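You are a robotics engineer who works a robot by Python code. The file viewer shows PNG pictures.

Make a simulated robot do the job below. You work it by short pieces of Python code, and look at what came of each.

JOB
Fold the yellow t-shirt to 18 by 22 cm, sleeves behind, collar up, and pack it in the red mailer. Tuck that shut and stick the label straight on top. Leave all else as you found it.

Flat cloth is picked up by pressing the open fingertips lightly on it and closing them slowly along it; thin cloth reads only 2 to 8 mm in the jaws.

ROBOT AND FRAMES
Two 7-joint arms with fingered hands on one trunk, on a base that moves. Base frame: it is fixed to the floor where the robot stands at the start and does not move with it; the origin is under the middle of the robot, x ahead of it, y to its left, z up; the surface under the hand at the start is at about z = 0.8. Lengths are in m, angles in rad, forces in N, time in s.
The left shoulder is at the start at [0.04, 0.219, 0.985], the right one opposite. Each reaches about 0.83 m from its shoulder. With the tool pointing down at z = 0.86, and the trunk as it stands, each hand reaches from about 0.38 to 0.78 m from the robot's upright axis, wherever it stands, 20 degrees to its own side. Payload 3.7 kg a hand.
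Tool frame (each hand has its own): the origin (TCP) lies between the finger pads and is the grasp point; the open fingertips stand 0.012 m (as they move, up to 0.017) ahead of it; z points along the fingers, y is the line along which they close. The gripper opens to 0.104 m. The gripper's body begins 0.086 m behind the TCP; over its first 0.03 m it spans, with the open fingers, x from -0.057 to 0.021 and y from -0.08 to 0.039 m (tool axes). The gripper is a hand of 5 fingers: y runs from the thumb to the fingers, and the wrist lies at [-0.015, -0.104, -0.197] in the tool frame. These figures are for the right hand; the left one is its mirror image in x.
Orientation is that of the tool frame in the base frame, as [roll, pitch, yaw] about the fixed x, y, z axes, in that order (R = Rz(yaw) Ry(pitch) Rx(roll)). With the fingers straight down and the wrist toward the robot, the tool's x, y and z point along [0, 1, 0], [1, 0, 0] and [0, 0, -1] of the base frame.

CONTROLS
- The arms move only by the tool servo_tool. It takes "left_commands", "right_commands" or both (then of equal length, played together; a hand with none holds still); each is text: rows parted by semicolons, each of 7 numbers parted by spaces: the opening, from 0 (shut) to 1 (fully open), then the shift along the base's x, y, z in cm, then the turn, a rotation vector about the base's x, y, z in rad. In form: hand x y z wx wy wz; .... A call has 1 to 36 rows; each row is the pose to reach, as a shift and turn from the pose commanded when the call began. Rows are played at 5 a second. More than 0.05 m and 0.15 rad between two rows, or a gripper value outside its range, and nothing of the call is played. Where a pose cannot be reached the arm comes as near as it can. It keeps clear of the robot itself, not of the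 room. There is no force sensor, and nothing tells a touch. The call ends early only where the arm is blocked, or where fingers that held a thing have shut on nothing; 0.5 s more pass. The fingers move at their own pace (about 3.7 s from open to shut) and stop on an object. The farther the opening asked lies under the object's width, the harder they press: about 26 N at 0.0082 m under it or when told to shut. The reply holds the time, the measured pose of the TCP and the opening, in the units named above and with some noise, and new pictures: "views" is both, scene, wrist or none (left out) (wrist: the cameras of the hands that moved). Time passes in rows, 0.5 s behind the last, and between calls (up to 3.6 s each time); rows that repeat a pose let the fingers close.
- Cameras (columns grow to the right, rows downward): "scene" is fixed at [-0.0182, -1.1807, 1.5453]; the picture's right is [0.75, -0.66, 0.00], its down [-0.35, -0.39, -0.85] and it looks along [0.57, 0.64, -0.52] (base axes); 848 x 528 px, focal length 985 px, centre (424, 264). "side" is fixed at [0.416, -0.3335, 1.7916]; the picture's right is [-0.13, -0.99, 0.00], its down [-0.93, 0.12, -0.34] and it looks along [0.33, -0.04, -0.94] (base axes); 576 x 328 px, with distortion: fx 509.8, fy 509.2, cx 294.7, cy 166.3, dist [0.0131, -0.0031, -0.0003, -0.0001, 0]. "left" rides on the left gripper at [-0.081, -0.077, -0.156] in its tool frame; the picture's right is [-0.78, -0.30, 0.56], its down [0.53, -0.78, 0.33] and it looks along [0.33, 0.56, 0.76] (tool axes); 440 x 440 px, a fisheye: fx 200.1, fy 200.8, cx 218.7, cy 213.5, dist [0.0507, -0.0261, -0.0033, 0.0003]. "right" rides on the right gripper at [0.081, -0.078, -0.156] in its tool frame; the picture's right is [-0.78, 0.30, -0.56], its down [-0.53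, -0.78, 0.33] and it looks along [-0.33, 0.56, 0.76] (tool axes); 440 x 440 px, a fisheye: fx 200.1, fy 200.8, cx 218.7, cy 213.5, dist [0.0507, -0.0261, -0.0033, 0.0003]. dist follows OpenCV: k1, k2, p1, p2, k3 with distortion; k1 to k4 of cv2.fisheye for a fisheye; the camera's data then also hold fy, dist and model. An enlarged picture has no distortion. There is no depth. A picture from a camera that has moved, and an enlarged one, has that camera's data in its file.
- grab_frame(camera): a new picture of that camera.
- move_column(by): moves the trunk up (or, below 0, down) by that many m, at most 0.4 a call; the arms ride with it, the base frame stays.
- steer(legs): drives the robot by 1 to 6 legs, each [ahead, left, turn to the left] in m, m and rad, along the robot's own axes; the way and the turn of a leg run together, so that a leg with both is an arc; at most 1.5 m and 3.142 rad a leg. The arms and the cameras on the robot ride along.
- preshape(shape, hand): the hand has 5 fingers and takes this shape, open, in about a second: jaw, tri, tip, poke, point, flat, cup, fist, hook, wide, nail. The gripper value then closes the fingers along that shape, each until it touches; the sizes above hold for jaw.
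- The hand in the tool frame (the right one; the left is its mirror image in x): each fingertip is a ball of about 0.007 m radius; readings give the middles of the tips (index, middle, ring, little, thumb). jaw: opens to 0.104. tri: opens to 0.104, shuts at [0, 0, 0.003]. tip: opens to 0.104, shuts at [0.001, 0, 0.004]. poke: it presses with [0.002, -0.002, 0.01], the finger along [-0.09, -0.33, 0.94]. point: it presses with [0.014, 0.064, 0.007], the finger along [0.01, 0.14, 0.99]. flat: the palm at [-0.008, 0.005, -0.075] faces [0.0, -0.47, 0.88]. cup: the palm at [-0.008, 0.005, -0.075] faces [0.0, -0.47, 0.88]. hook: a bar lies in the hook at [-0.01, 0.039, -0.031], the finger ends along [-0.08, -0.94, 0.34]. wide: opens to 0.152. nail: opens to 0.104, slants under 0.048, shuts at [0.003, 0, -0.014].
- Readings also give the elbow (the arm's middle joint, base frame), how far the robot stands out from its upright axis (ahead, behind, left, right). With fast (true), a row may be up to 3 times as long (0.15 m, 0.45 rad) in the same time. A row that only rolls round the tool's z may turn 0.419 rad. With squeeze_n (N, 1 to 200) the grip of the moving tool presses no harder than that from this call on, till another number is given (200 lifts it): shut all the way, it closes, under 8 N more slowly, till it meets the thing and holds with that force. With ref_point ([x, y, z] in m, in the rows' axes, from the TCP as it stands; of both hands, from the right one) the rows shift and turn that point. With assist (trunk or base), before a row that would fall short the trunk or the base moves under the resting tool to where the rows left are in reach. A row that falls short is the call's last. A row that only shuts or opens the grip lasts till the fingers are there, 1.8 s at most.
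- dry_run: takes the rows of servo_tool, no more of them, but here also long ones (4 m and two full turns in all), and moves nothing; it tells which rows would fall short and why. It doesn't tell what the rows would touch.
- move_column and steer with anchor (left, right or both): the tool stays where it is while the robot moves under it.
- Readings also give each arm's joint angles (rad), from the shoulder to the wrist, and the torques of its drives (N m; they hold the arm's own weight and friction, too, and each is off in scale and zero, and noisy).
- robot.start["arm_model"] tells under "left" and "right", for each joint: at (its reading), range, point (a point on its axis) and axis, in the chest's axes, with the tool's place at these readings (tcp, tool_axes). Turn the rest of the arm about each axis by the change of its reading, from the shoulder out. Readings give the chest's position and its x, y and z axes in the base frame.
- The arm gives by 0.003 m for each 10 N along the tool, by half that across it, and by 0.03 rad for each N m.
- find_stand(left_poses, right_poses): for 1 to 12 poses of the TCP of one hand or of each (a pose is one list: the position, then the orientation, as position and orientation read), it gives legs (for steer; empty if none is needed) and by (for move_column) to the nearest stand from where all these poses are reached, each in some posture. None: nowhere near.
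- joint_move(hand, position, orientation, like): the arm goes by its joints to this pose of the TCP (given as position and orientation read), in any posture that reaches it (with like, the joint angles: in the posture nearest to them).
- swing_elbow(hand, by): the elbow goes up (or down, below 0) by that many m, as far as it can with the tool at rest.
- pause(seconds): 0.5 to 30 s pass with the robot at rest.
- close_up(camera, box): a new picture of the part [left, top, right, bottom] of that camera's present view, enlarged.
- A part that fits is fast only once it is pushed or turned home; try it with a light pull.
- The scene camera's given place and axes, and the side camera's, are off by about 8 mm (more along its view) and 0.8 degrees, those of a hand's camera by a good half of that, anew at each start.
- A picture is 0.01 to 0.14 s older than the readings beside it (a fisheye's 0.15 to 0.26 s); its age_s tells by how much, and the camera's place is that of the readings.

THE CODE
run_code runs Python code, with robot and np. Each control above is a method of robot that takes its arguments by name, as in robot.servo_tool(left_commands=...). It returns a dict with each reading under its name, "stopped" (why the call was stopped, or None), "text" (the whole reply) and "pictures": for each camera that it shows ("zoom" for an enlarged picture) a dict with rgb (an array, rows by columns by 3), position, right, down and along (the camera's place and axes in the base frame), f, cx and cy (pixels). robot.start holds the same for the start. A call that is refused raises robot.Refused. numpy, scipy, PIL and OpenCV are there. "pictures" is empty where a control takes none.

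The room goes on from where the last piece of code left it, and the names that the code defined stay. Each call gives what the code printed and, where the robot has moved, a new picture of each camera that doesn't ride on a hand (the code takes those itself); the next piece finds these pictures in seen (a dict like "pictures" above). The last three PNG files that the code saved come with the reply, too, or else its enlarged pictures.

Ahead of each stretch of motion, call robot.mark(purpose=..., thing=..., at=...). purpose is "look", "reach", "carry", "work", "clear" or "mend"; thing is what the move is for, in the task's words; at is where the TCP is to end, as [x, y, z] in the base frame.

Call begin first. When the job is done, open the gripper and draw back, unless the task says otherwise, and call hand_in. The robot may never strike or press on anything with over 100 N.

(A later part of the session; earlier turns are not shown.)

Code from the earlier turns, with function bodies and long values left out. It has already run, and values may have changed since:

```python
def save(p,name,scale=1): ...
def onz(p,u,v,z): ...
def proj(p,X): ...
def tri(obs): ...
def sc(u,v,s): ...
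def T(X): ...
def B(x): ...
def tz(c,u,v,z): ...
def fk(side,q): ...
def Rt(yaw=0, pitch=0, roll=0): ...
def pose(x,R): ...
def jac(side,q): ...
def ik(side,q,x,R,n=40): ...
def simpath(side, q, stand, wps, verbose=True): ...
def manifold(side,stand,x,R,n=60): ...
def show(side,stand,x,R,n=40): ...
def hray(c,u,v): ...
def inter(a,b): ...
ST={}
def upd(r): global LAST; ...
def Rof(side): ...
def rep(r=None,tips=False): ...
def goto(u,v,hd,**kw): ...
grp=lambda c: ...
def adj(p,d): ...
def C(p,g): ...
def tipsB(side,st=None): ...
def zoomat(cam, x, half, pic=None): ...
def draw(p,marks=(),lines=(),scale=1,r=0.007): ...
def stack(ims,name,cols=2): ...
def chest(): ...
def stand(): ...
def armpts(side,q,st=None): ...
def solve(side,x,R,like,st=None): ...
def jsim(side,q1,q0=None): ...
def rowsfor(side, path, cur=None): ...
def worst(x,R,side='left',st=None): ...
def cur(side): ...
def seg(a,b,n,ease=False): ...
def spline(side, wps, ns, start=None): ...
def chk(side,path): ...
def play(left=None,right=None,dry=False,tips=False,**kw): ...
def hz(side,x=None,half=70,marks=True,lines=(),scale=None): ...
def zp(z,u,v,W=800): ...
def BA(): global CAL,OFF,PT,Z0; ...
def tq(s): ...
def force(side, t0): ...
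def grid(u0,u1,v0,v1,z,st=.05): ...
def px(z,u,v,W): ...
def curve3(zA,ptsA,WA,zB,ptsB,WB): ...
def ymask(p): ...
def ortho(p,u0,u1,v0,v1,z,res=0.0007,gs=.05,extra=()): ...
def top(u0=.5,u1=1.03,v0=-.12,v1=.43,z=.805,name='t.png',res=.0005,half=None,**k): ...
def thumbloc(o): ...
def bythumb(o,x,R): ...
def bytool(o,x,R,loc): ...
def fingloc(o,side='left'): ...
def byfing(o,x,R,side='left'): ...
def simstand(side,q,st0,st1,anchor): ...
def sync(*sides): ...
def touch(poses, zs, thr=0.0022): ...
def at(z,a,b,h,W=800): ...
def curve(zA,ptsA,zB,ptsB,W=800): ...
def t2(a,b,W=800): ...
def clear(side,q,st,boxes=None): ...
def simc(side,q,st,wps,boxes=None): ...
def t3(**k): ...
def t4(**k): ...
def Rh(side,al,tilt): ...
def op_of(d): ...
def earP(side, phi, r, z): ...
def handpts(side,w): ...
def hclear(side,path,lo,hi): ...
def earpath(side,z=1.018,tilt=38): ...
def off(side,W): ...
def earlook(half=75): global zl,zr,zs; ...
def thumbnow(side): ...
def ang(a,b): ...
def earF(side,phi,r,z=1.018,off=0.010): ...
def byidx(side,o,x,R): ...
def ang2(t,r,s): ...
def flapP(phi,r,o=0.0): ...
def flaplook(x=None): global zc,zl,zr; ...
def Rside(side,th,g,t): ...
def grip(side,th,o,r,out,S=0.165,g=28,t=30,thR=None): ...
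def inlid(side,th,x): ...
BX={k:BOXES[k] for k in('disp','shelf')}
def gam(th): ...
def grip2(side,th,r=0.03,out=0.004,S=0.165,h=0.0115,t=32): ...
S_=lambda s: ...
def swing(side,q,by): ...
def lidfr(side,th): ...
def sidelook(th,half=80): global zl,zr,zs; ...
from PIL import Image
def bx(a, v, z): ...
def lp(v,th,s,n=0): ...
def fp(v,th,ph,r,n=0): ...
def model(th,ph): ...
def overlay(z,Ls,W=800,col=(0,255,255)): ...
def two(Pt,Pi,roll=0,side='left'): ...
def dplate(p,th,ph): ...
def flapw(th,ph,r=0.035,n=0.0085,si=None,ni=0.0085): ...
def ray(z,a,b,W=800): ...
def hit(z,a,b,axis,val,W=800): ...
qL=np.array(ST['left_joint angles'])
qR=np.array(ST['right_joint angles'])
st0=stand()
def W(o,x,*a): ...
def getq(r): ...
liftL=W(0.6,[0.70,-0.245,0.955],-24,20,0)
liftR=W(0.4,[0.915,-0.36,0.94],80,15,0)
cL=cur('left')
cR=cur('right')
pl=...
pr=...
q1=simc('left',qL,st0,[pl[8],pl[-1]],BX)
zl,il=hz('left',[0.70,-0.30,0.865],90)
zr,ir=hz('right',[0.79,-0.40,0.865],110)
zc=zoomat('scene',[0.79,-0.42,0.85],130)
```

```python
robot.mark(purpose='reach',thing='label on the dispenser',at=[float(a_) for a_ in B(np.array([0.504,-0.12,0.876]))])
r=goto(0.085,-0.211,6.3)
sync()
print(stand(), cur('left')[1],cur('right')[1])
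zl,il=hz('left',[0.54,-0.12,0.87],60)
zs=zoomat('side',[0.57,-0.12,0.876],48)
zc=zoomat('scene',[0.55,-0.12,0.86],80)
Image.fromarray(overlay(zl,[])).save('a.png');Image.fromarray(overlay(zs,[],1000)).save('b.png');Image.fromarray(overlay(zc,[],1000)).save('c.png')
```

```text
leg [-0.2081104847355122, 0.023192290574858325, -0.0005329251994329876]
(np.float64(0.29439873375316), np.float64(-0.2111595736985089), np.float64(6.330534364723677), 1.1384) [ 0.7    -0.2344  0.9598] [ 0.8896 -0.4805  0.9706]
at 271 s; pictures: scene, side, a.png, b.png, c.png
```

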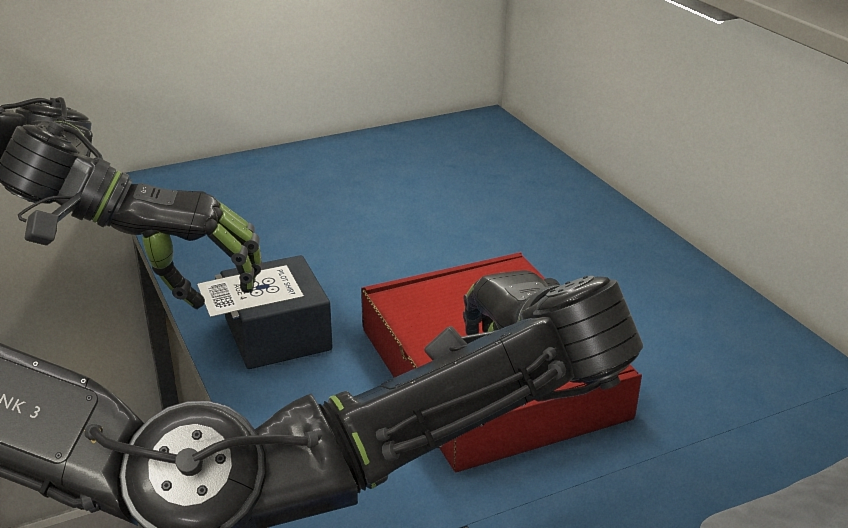

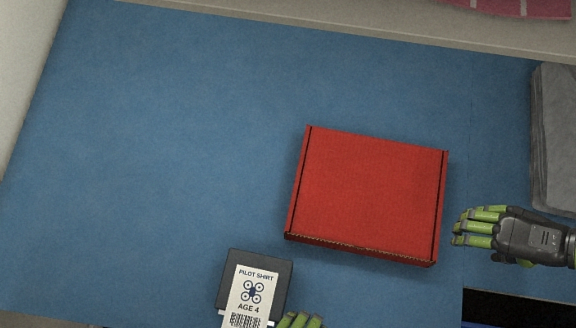

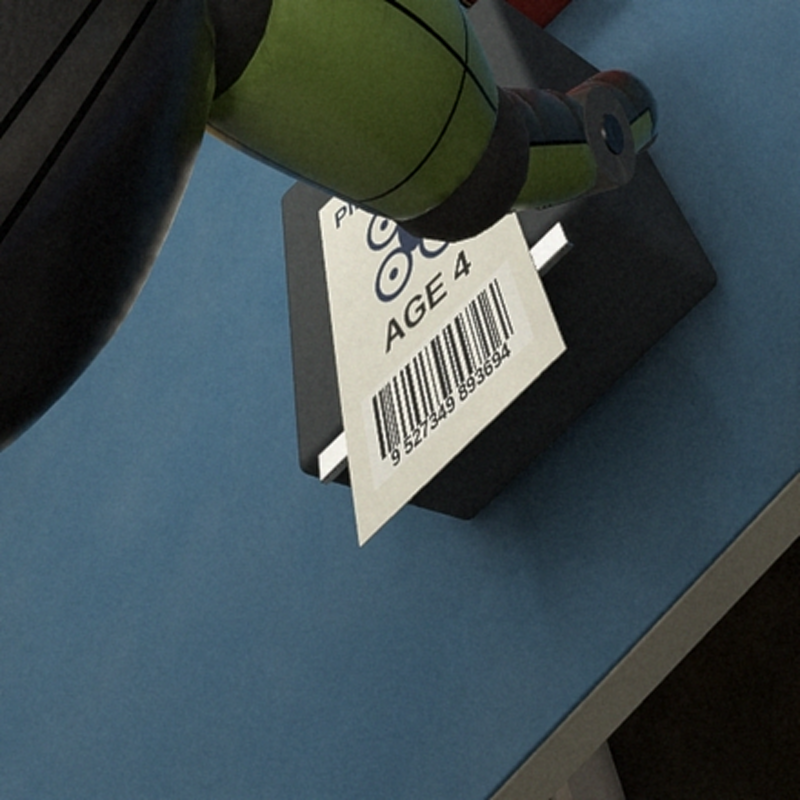

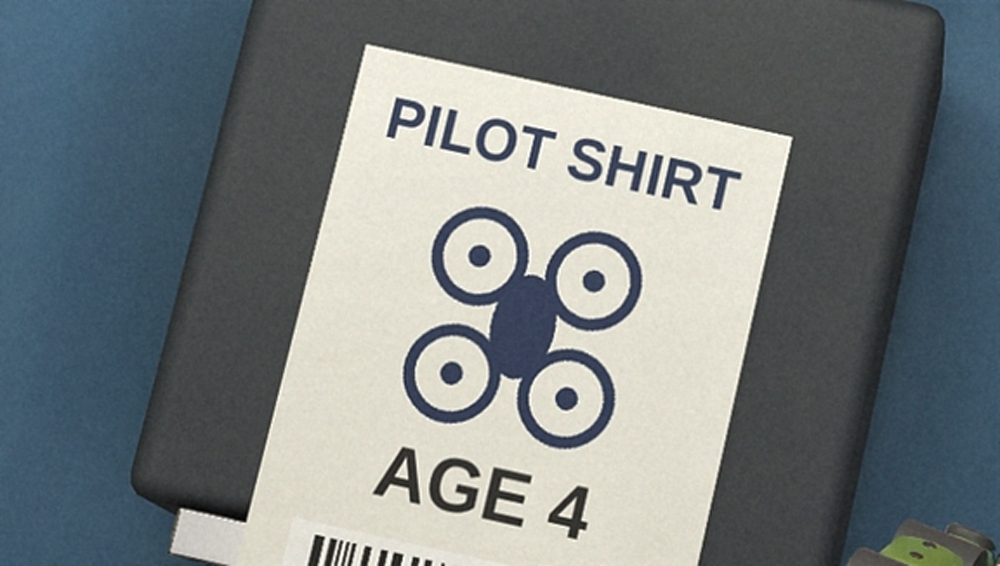

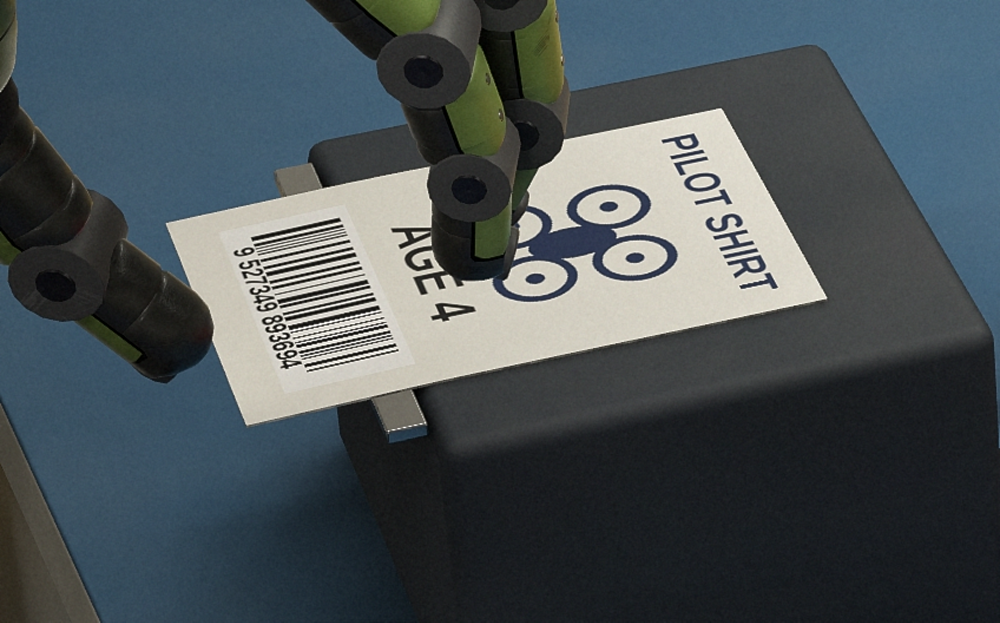

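```python
rep(r); sync()
print(stand(), cur('left')[1],cur('right')[1])
def tri2(rays):
    A=np.zeros((3,3));b=np.zeros(3)
    for p,d in rays:
        M=np.eye(3)-np.outer(d,d);A+=M;b+=M@p
    x=np.linalg.solve(A,b)
    return np.round(x,4),[round(float(np.linalg.norm((np.eye(3)-np.outer(d,d))@(x-p)))*1000,1) for p,d in rays]
print('NL',tri2([ray(zl,361,546),ray(zc,166,223,1000)]),np.round(hit(zl,361,546,2,0.876),4))
print('NR',tri2([ray(zl,566,348),ray(zc,246,425,1000)]),np.round(hit(zl,566,348,2,0.876),4))
print('FL',tri2([ray(zl,319,211),ray(zc,722,109,1000),ray(zs,366,44,1000)]),np.round(hit(zl,319,211,2,0.876),4))
print('FR',tri2([ray(zc,828,298,1000),ray(zs,792,136,1000)]))
print('bar near L',np.round(hit(zl,321,479,2,0.875),4),'bar near R',np.round(hit(zl,573,243,2,0.875),4))
print('disp foot',np.round(hit(zl,470,519,2,0.802),4),np.round(hit(zl,718,284,2,0.802),4))
```

```text
t 270.6 base [ 0.0864 -0.2094] hd 6.2 chest z 1.1386 out [0.63, 0.36, 0.37, 0.55]
  left [ 0.4925 -0.2336  0.9599] op 0.0442 elb [0.369 0.122 1.009] q [ 1.12  0.31 -1.31  2.27  0.3  -1.58  1.16]
  right [ 0.6833 -0.479   0.9701] op 0.0647 elb [ 0.378 -0.627  1.07 ] q [ 1.19  0.85 -0.78  0.91  2.03 -1.54 -1.3 ]
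(np.float64(0.08643343091476094), np.float64(-0.20935601739692905), np.float64(6.15864702618443), 1.1386) [ 0.4925 -0.2336  0.9599] [ 0.6833 -0.479   0.9701]
NL (array([ 0.4933, -0.0857,  0.8792]), [1.6, 1.6]) [ 0.4976 -0.0811  0.876 ]
NR (array([ 0.4901, -0.1597,  0.8779]), [1.9, 1.9]) [ 0.4938 -0.1573  0.876 ]
FL (array([ 0.6072, -0.0894,  0.8784]), [1.7, 1.7, 0.5]) [ 0.6133 -0.0854  0.876 ]
FR (array([ 0.6034, -0.1648,  0.8762]), [0.1, 0.1])
bar near L [ 0.5242 -0.0694  0.875 ] bar near R [ 0.5166 -0.1711  0.875 ]
disp foot [ 0.5326 -0.0615  0.802 ] [ 0.526  -0.1779  0.802 ]
at 271 s; pictures: none, as the robot has not moved
```

```python
LY=-3.0
pre=W(0.24,[0.462,-0.1205,0.878],LY,80,0)
m1=W(0.36,[0.475,-0.205,0.93],-16,42,0)
m2=W(0.28,[0.455,-0.155,0.893],-8,66,0)
pl=spline('left',[m1,m2,pre],[5,5,5])
chk('left',pl)
qL=np.array(ST['left_joint angles'])
BX['disp']=([0.49,-0.185,0.8],[0.64,-0.062,0.88])
simc('left',qL,stand(),[m1,m2,pre,W(0.24,[0.502,-0.122,0.878],LY,80,0)],BX)
print(np.round(hclear('left',pl,*BX['disp']),3))
play(left=pl,dry=True)
```

```text
left [ 0.48 -0.2   0.93] err 0.000 0.00 elb [0.32 0.15 0.96] maxv 0.15 wr [ 0.28 -0.13  1.01] [ 0.9  0.4 -1.6  2.4 -0.4 -1.5  1.4]
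left [ 0.46 -0.16  0.89] err 0.000 0.00 elb [0.26 0.18 0.92] maxv 0.18 wr [ 0.24 -0.11  0.88] [ 0.7  0.5 -1.9  2.2 -1.3 -1.6  1.7]
left [ 0.46 -0.12  0.88] err 0.000 0.00 elb [0.25 0.18 0.91] maxv 0.18 wr [ 0.25 -0.09  0.81] [ 0.7  0.5 -1.9  1.9 -1.5 -1.7  1.8]
left [ 0.5  -0.12  0.88] err 0.000 0.00 elb [0.27 0.17 0.92] maxv 0.18 wr [ 0.29 -0.1   0.81] [ 0.7  0.5 -1.8  1.9 -1.5 -1.6  1.9]
[0.065 0.058 0.051 0.044 0.038 0.033 0.032 0.033 0.032 0.03  0.027 0.025
 0.023 0.021 0.018]
15 rows {'left': (np.float64(0.015), 0.088)} ['every row is in reach'] worst elbow v 0.187
at 271 s; pictures: scene, side
```

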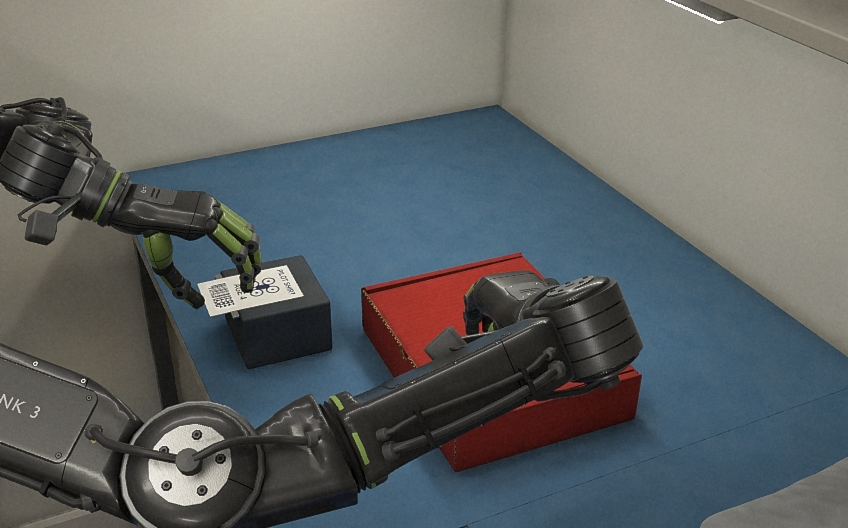

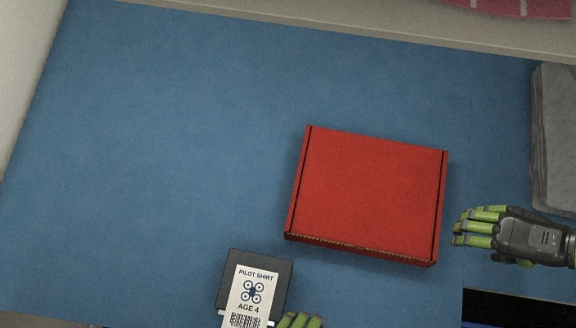

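```python
zl0=zl
play(left=pl,tips=True)
zl,il=hz('left',[0.49,-0.12,0.878],65)
zc=zoomat('scene',[0.50,-0.12,0.875],70)
Image.fromarray(np.array(il)).save('a.png');Image.fromarray(overlay(zc,[],1000)).save('c.png')
```

```text
t 273.9 base [ 0.0864 -0.2094] hd 6.2 chest z 1.1387 out [0.63, 0.36, 0.44, 0.55]
  left [ 0.4617 -0.1201  0.8778] op 0.0263 elb [0.249 0.182 0.914] q [ 0.65  0.56 -1.88  1.94 -1.54 -1.69  1.85]
     tips [[-0.0052, 0.0189, 0.0041], [0.0111, 0.0209, 0.004], [0.0267, 0.0198, 0.0004], [0.0425, 0.022, -0.0122], [0.0003, -0.0205, 0.0023]] tq [8.48, 3.47, 5.43, 5.75, -0.96, -0.12, -0.09]
  right [ 0.6835 -0.4786  0.9701] op 0.0647 elb [ 0.379 -0.626  1.07 ] q [ 1.19  0.85 -0.78  0.9   2.03 -1.54 -1.3 ]
     tips [[0.0057, 0.0389, 0.0034], [-0.0106, 0.0386, 0.0046], [-0.0268, 0.0406, 0.0], [-0.0418, 0.0424, -0.0125], [-0.0003, -0.04, 0.0028]] tq [17.91, 5.17, 3.62, 1.57, 0.85, 0.35, -0.01]
   left err mm [-0.3  0.4 -0.2] rot [ 0.002 -0.005 -0.006]
at 274 s; pictures: scene, side, a.png, c.png
```

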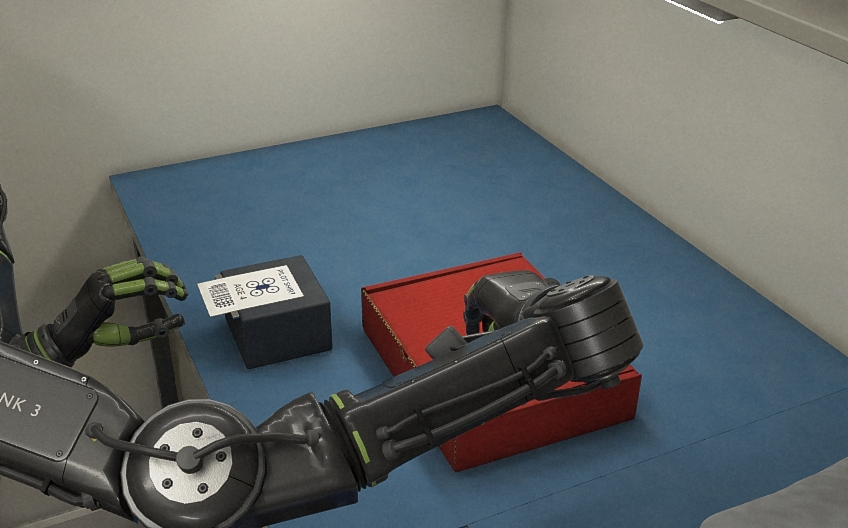

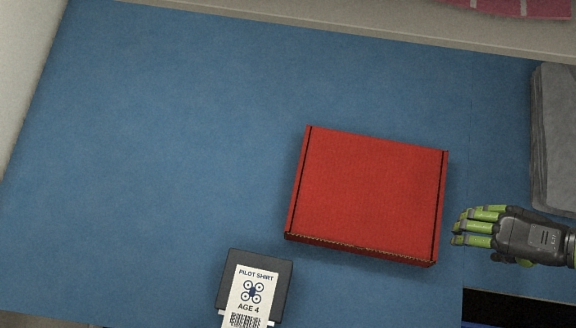

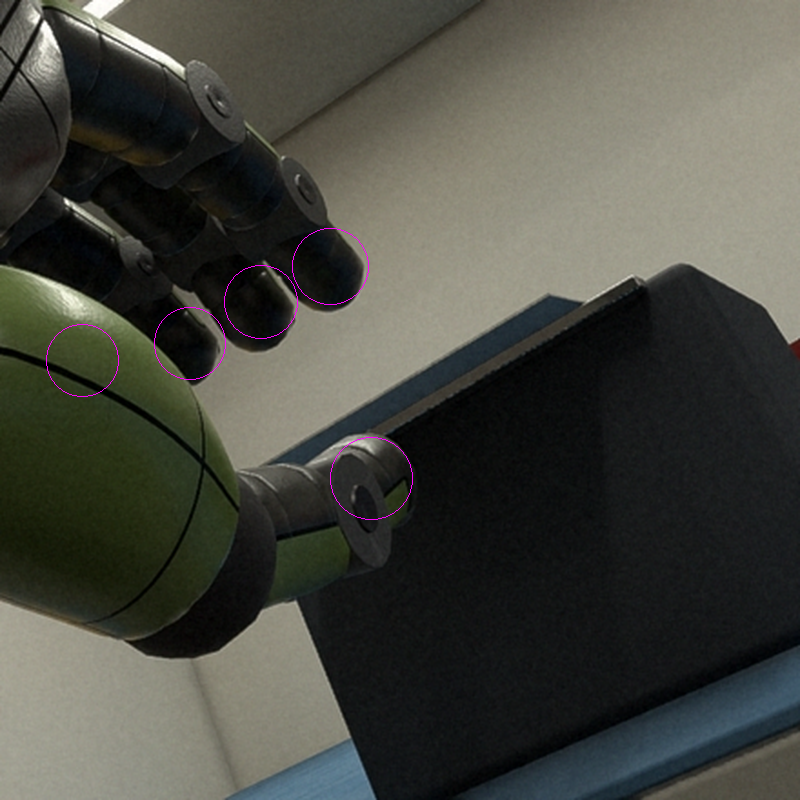

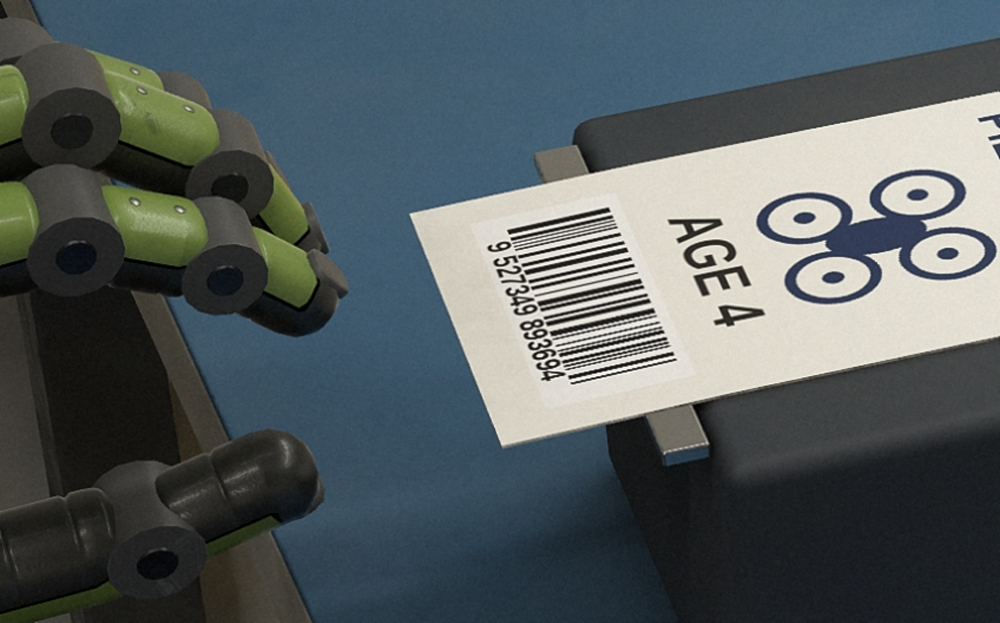

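```python
print('NR',tri2([ray(zl0,566,348),ray(zl,548,293)]))
print('NR + scene',tri2([ray(zl0,566,348),ray(zl,548,293),ray(zc,504,446,1000)]))
print('bar R near top',tri2([ray(zl0,573,243),ray(zl,634,277)]))
for a,b in [(548,293),(400,383),(275,457)]:
    print(np.round(hit(zl,a,b,0,0.4915+ (0 if a==548 else 0.002 if a==400 else 0.003)),4))
print('thumb',thumbnow('left'), T(tipsB('left')[0]))
# thumb tip and index tip as the scene camera sees them, for the offset between scene and told frame
p,d=ray(zc,275,475,1000); t=thumbnow('left'); print('thumb off',np.round((p+d*((t-p)@d))-t,4))
```

```text
NR (array([ 0.4932, -0.1557,  0.8767]), [1.8, 1.8])
NR + scene (array([ 0.4912, -0.1565,  0.876 ]), [2.5, 2.3, 2.3])
bar R near top (array([ 0.5157, -0.169 ,  0.8763]), [2.4, 2.4])
[ 0.4915 -0.1543  0.877 ]
[ 0.4935 -0.1193  0.8769]
[ 0.4945 -0.0871  0.8769]
thumb [ 0.4605 -0.1196  0.8572] [ 0.4686 -0.1257  0.8957]
thumb off [-0.0026 -0.0012 -0.0024]
at 274 s; pictures: none, as the robot has not moved
```

```python
g=W(0.16,[0.5035,-0.122,0.878],LY,80,0)
pl=spline('left',[W(0.22,[0.485,-0.1212,0.878],LY,80,0),g],[2,3])
pl+= [(o,g[1],g[2]) for o in (0.105,0.05,0.0,0.0,0.0)]
chk('left',pl)
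play(left=pl,tips=True,squeeze_n=10)
zl,il=hz('left',[0.50,-0.12,0.878],55)
zc=zoomat('scene',[0.53,-0.12,0.875],75)
Image.fromarray(overlay(zl,[])).save('a.png');Image.fromarray(overlay(zc,[],1000)).save('c.png')
```

```text
t 277.6 base [ 0.0864 -0.2094] hd 6.2 chest z 1.1379 out [0.63, 0.36, 0.43, 0.55]
  left [ 0.5034 -0.1219  0.8781] op 0.0056 elb [0.267 0.177 0.921] q [ 0.72  0.53 -1.84  1.87 -1.46 -1.63  1.91]
     tips [[-0.0056, 0.0082, 0.0025], [0.0116, 0.0081, 0.0033], [0.0283, 0.0073, 0.0011], [0.0426, 0.0078, -0.012], [-0.0006, -0.0039, 0.0009]] tq [9.09, 2.84, 6.02, 5.32, -0.82, -0.28, -0.15]
  right [ 0.6834 -0.4787  0.9701] op 0.0647 elb [ 0.379 -0.627  1.07 ] q [ 1.19  0.85 -0.78  0.9   2.03 -1.54 -1.3 ]
     tips [[0.0057, 0.0389, 0.0034], [-0.0106, 0.0386, 0.0046], [-0.0268, 0.0406, 0.0], [-0.0418, 0.0424, -0.0125], [-0.0003, -0.04, 0.0028]] tq [18.31, 4.58, 3.72, 1.6, 0.83, 0.36, -0.03]
   left err mm [-0.1  0.1  0.1] rot [ 0.005 -0.004 -0.006]
at 278 s; pictures: scene, side, a.png, c.png
```

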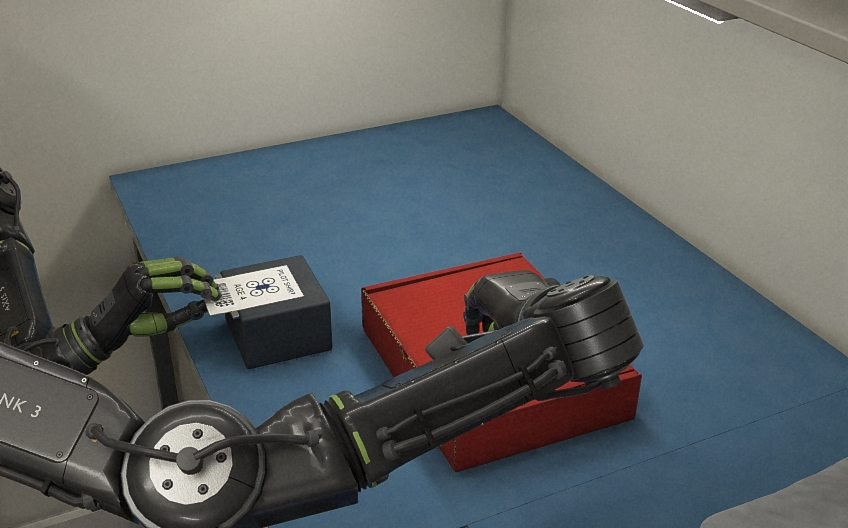

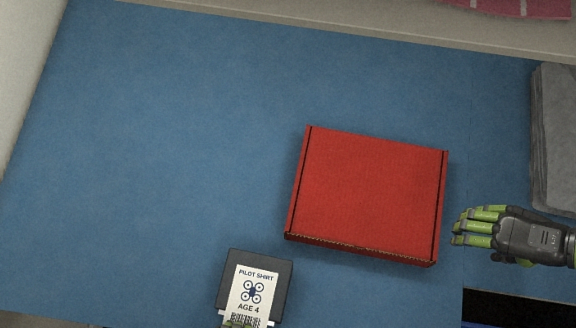

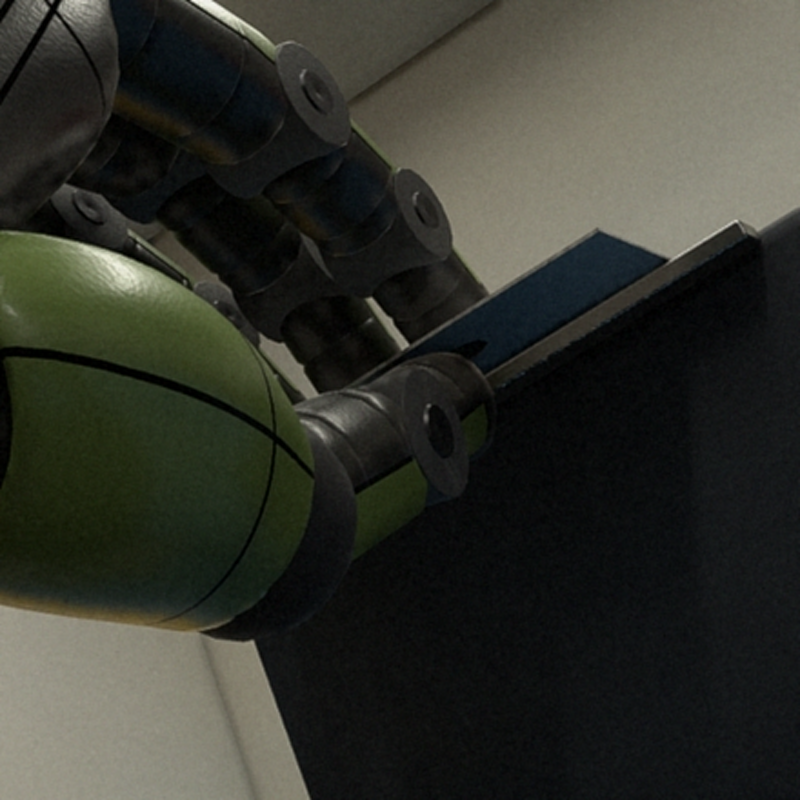

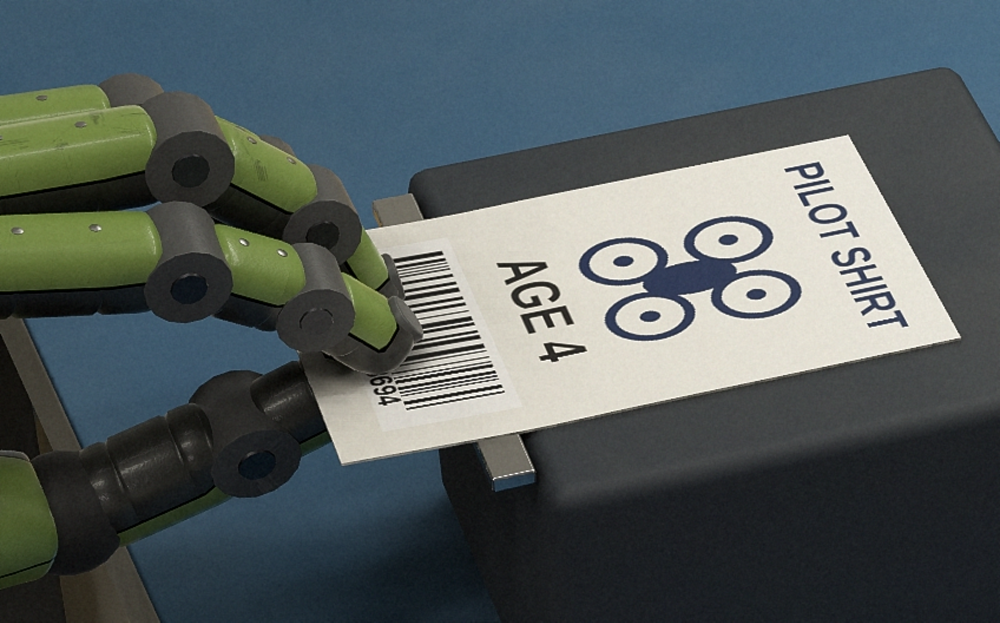

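```python
print('FR now',np.round(hit(zc,961,338,2,0.876,1000),4),'FL now',np.round(hit(zc,849,135,2,0.876,1000),4),'NR',np.round(hit(zc,342,464,2,0.876,1000),4))
pl=spline('left',[W(0,[0.505,-0.122,0.898],LY,70,0)],[4])
robot.mark(purpose='carry',thing='label',at=[float(a_) for a_ in B(np.array([0.745,-0.31,0.885]))])
play(left=pl,tips=True)
zl,il=hz('left',[0.52,-0.12,0.888],60)
zc=zoomat('scene',[0.54,-0.12,0.88],80)
zr,ir=hz('right',[0.55,-0.12,0.885],40,marks=False)
Image.fromarray(np.hstack([overlay(zl,[]),overlay(zr,[])])).save('a.png');Image.fromarray(overlay(zc,[],1000)).save('c.png')
```

```text
FR now [ 0.6033 -0.1649  0.876 ] FL now [ 0.6075 -0.0884  0.876 ] NR [ 0.4896 -0.1569  0.876 ]
t 278.9 base [ 0.0864 -0.2094] hd 6.2 chest z 1.1385 out [0.63, 0.36, 0.44, 0.55]
  left [ 0.505  -0.122   0.8981] op 0.0022 elb [0.27  0.19  0.936] q [ 0.76  0.58 -1.8   2.08 -1.24 -1.57  1.76]
     tips [[-0.0061, 0.0082, 0.0044], [0.0116, 0.0081, 0.0033], [0.0271, 0.0035, -0.0008], [0.0422, 0.0058, -0.0114], [0.0, -0.0033, 0.0003]] tq [8.93, 3.72, 6.32, 5.4, -1.03, -0.19, -0.07]
  right [ 0.6834 -0.4784  0.9701] op 0.0647 elb [ 0.379 -0.627  1.07 ] q [ 1.19  0.85 -0.78  0.9   2.03 -1.54 -1.3 ]
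     tips [[0.0057, 0.0389, 0.0034], [-0.0106, 0.0386, 0.0046], [-0.0268, 0.0406, 0.0], [-0.0418, 0.0424, -0.0125], [-0.0003, -0.04, 0.0028]] tq [17.56, 5.51, 3.8, 1.54, 0.85, 0.38, 0.0]
   left err mm [0.  0.  0.1] rot [0.    0.002 0.   ]
at 279 s; pictures: scene, side, a.png, c.png
```

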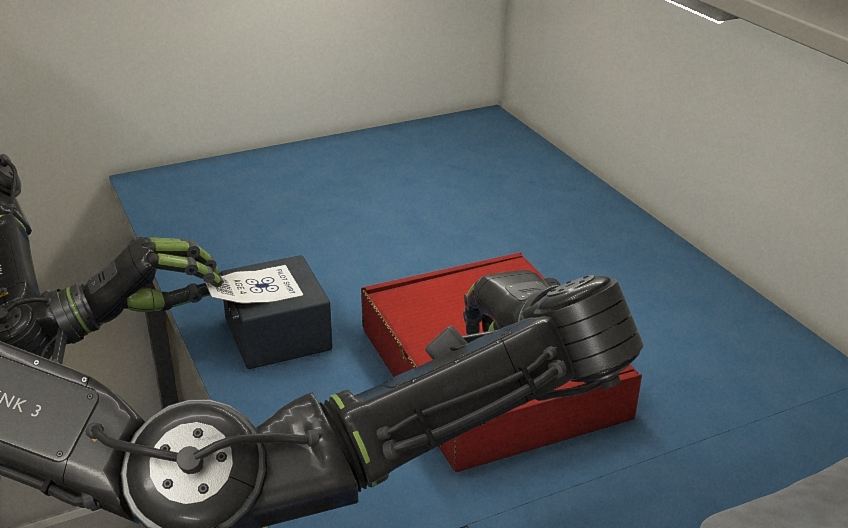

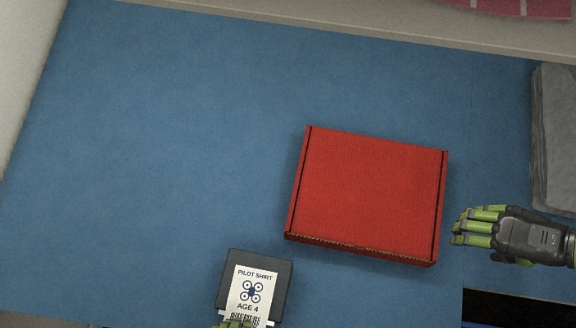

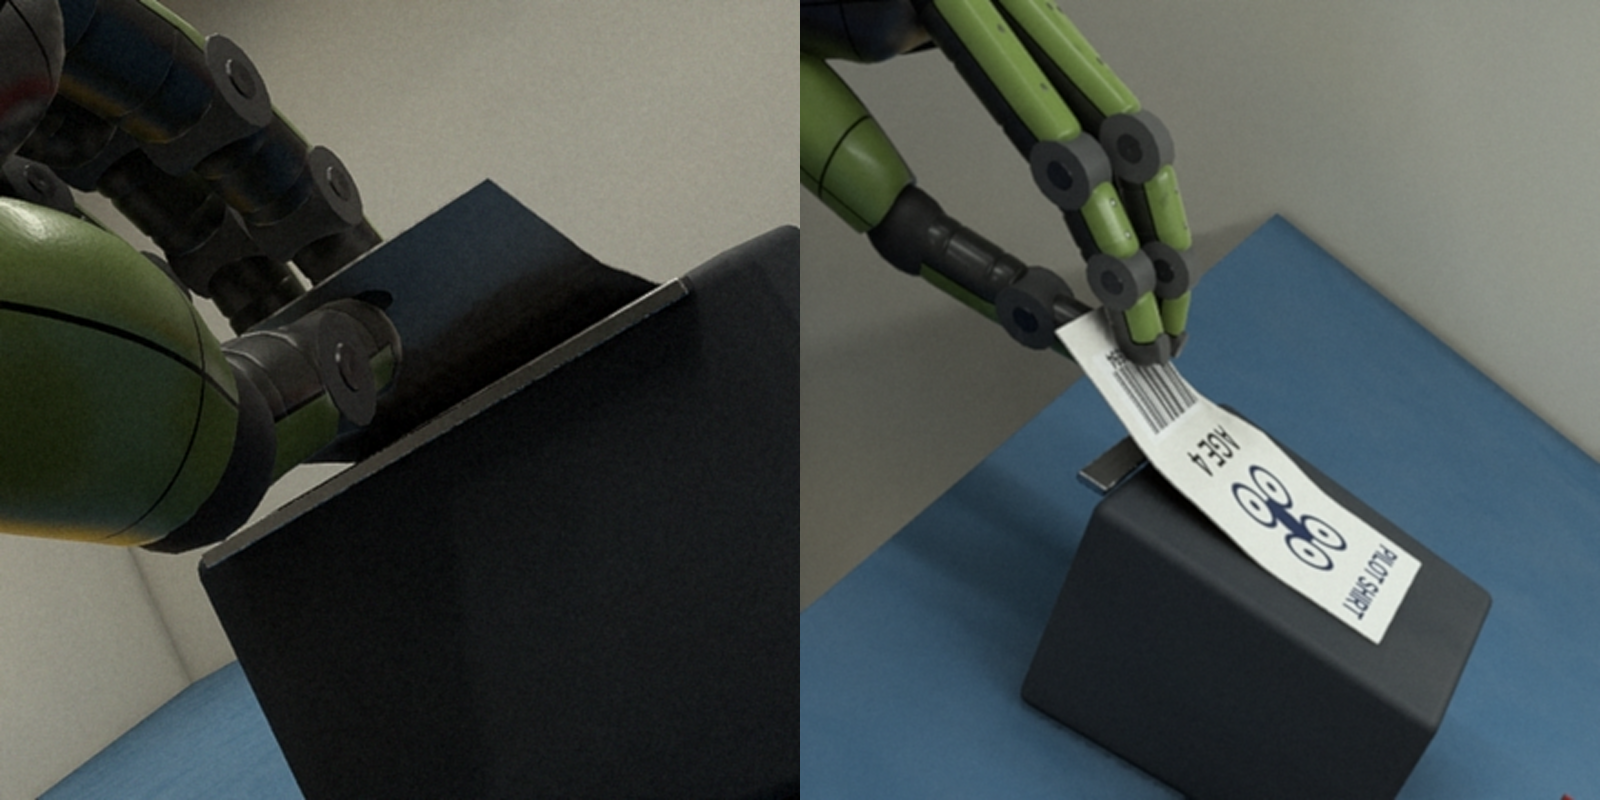

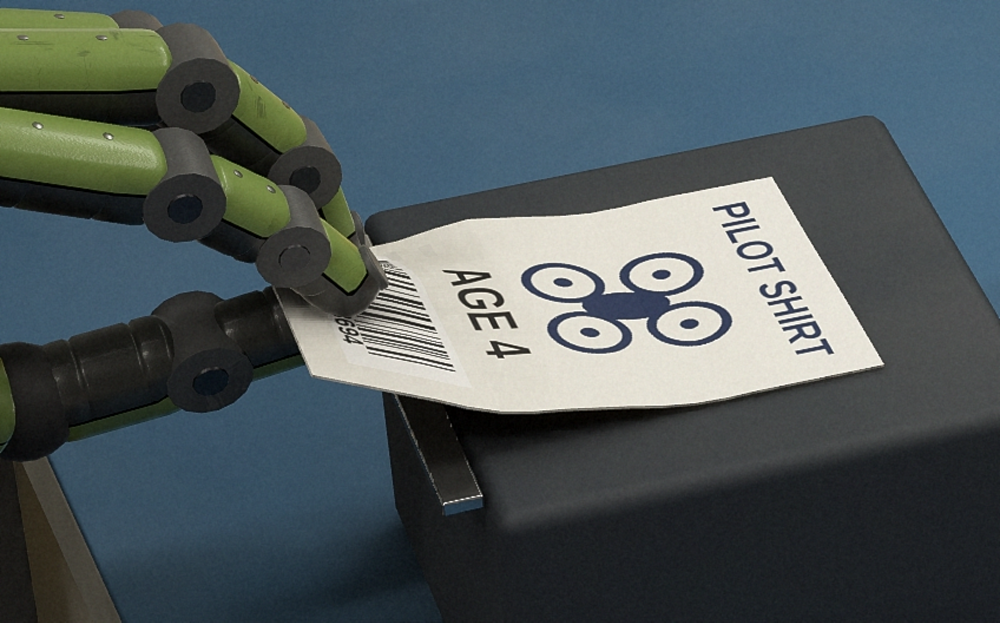

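```python
wp=[W(0,[0.513,-0.122,0.925],LY,63,0),W(0,[0.530,-0.123,0.957],LY,58,0),W(0,[0.555,-0.125,0.995],LY,55,0)]
pl=spline('left',wp,[4,4,4])
chk('left',pl)
simc('left',np.array(ST['left_joint angles']),stand(),wp,BX)
play(left=pl,tips=True)
zl,il=hz('left',[0.58,-0.125,0.97],70)
zc=zoomat('scene',[0.58,-0.125,0.95],100)
zr,ir=hz('right',[0.58,-0.125,0.96],50,marks=False)
Image.fromarray(np.hstack([overlay(zl,[]),overlay(zr,[])])).save('a.png');Image.fromarray(overlay(zc,[],1000)).save('c.png')
zs=zoomat('side',[0.60,-0.125,0.96],55);Image.fromarray(overlay(zs,[],1000)).save('b.png')
```

```text
left [ 0.51 -0.12  0.92] err 0.000 0.00 elb [0.28 0.2  0.95] maxv 0.20 wr [ 0.29 -0.1   0.92] [ 0.8  0.6 -1.7  2.2 -1.  -1.5  1.6]
left [ 0.53 -0.12  0.96] err 0.000 0.00 elb [0.3  0.2  0.97] maxv 0.20 wr [ 0.31 -0.1   0.97] [ 0.9  0.6 -1.6  2.3 -0.8 -1.5  1.5]
left [ 0.56 -0.12  1.  ] err 0.000 0.00 elb [0.32 0.19 0.99] maxv 0.20 wr [ 0.33 -0.1   1.02] [ 1.   0.6 -1.5  2.3 -0.5 -1.5  1.4]
t 281.8 base [ 0.0864 -0.2094] hd 6.2 chest z 1.1384 out [0.63, 0.36, 0.44, 0.55]
  left [ 0.5547 -0.1248  0.9954] op 0.0025 elb [0.319 0.195 0.995] q [ 1.02  0.58 -1.51  2.32 -0.54 -1.52  1.44]
     tips [[-0.0063, 0.0085, 0.0028], [0.0116, 0.0081, 0.0033], [0.0271, 0.0035, -0.0008], [0.042, 0.0054, -0.0117], [0.0, -0.0033, 0.0003]] tq [11.07, 3.51, 8.06, 3.64, -1.06, 0.3, -0.17]
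  right [ 0.6835 -0.4787  0.9701] op 0.0647 elb [ 0.378 -0.627  1.07 ] q [ 1.19  0.85 -0.78  0.91  2.03 -1.54 -1.3 ]
     tips [[0.0057, 0.0389, 0.0034], [-0.0106, 0.0386, 0.0046], [-0.0268, 0.0406, 0.0], [-0.0418, 0.0424, -0.0125], [-0.0003, -0.04, 0.0028]] tq [17.79, 5.49, 3.7, 1.66, 0.84, 0.39, -0.01]
   left err mm [-0.3  0.2  0.4] rot [-0.001 -0.004 -0.003]
at 282 s; pictures: scene, side, a.png, c.png, b.png
```

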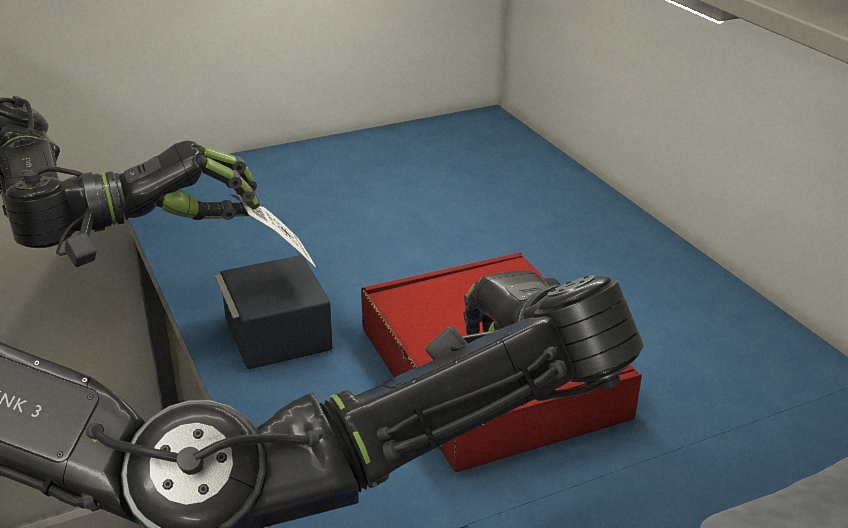

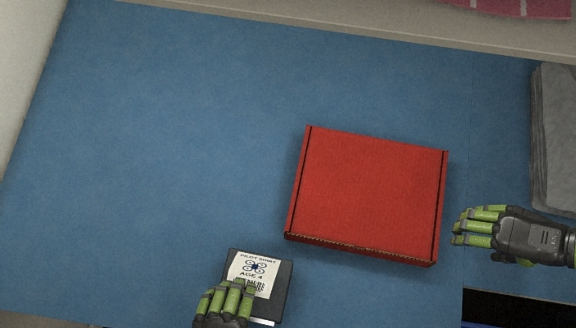

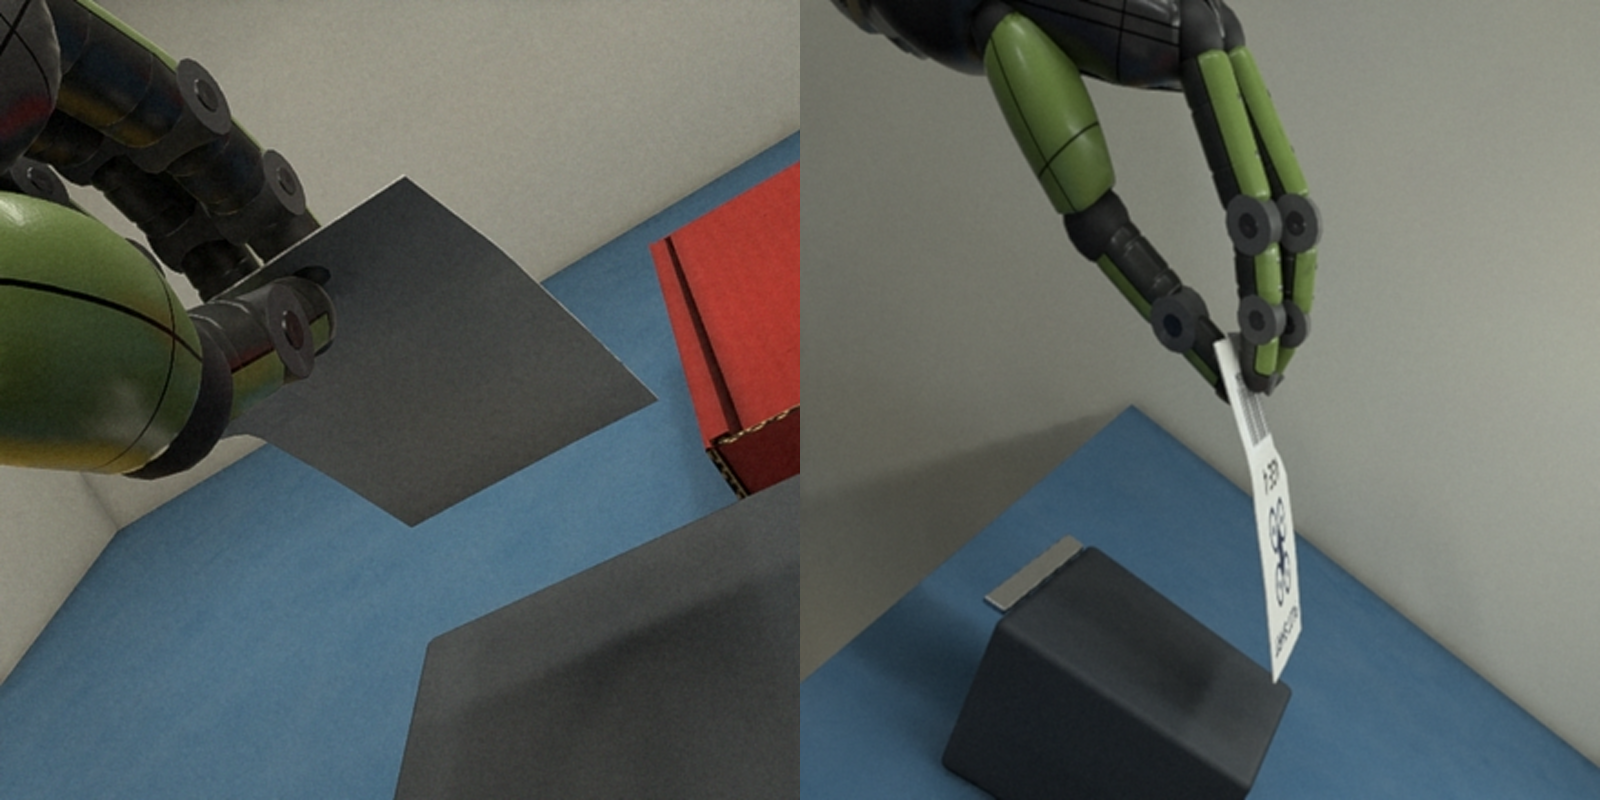

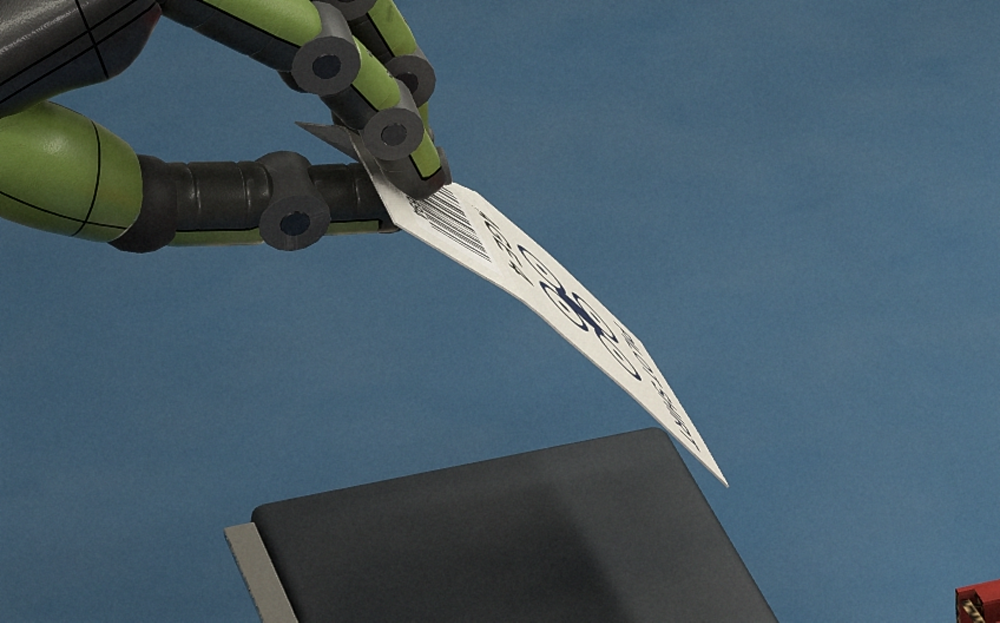

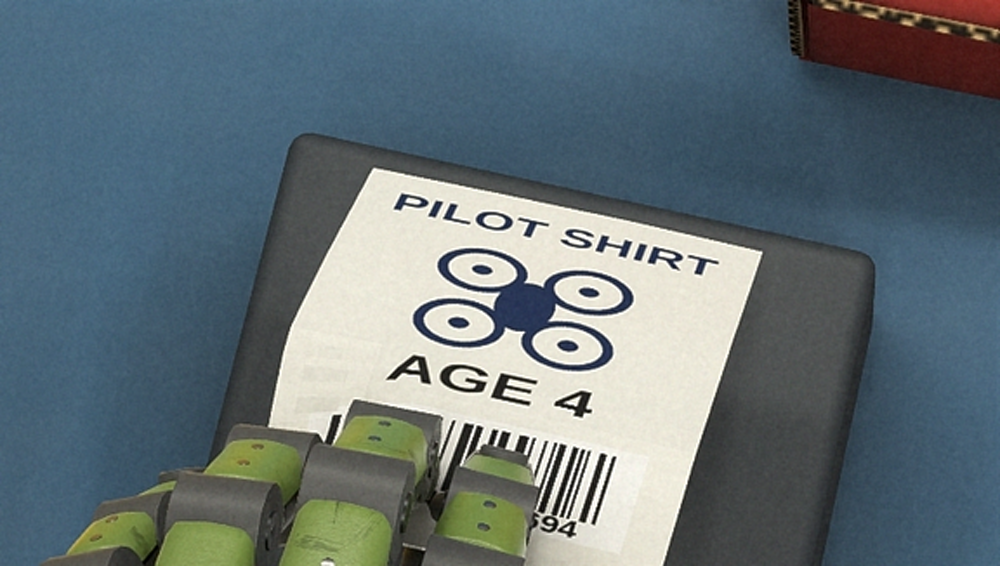

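```python
FR,e=tri2([ray(zl,658,400),ray(zs,762,250,1000),ray(zc,729,487,1000),ray(zr,475,684)]);print('FR',FR,e)
FL,e=tri2([ray(zl,412,526),ray(zs,372,167,1000)]);print('FL',FL,e)
FR2,e=tri2([ray(zl,658,400),ray(zs,762,250,1000)]);print('FR2',FR2,e)
NR,e=tri2([ray(zl,405,176),ray(zr,413,342)]);print('NR',NR,e)
d=FL-FR2;print('edge len',np.linalg.norm(d),'yaw',np.degrees(np.arctan2(-d[0],d[1])),'roll',np.degrees(np.arctan2(d[2],d[1])))
print('TCP',cur('left')[1])
zb=zoomat('side',[0.79,-0.31,0.866],135);Image.fromarray(overlay(zb,[],1400)).save('b.png')
```

```text
FR [ 0.6189 -0.1659  0.9141] [3.4, 2.1, 1.8, 4.8]
FL [ 0.6238 -0.0899  0.9155] [1.2, 1.2]
FR2 [ 0.6202 -0.1652  0.9163] [1.8, 1.8]
NR [ 0.543  -0.161   1.0015] [1.8, 1.8]
edge len 0.07539025135917775 yaw -2.7371563050607195 roll -0.6086971999340172
TCP [ 0.555 -0.125  0.995]
at 282 s; pictures: b.png
```

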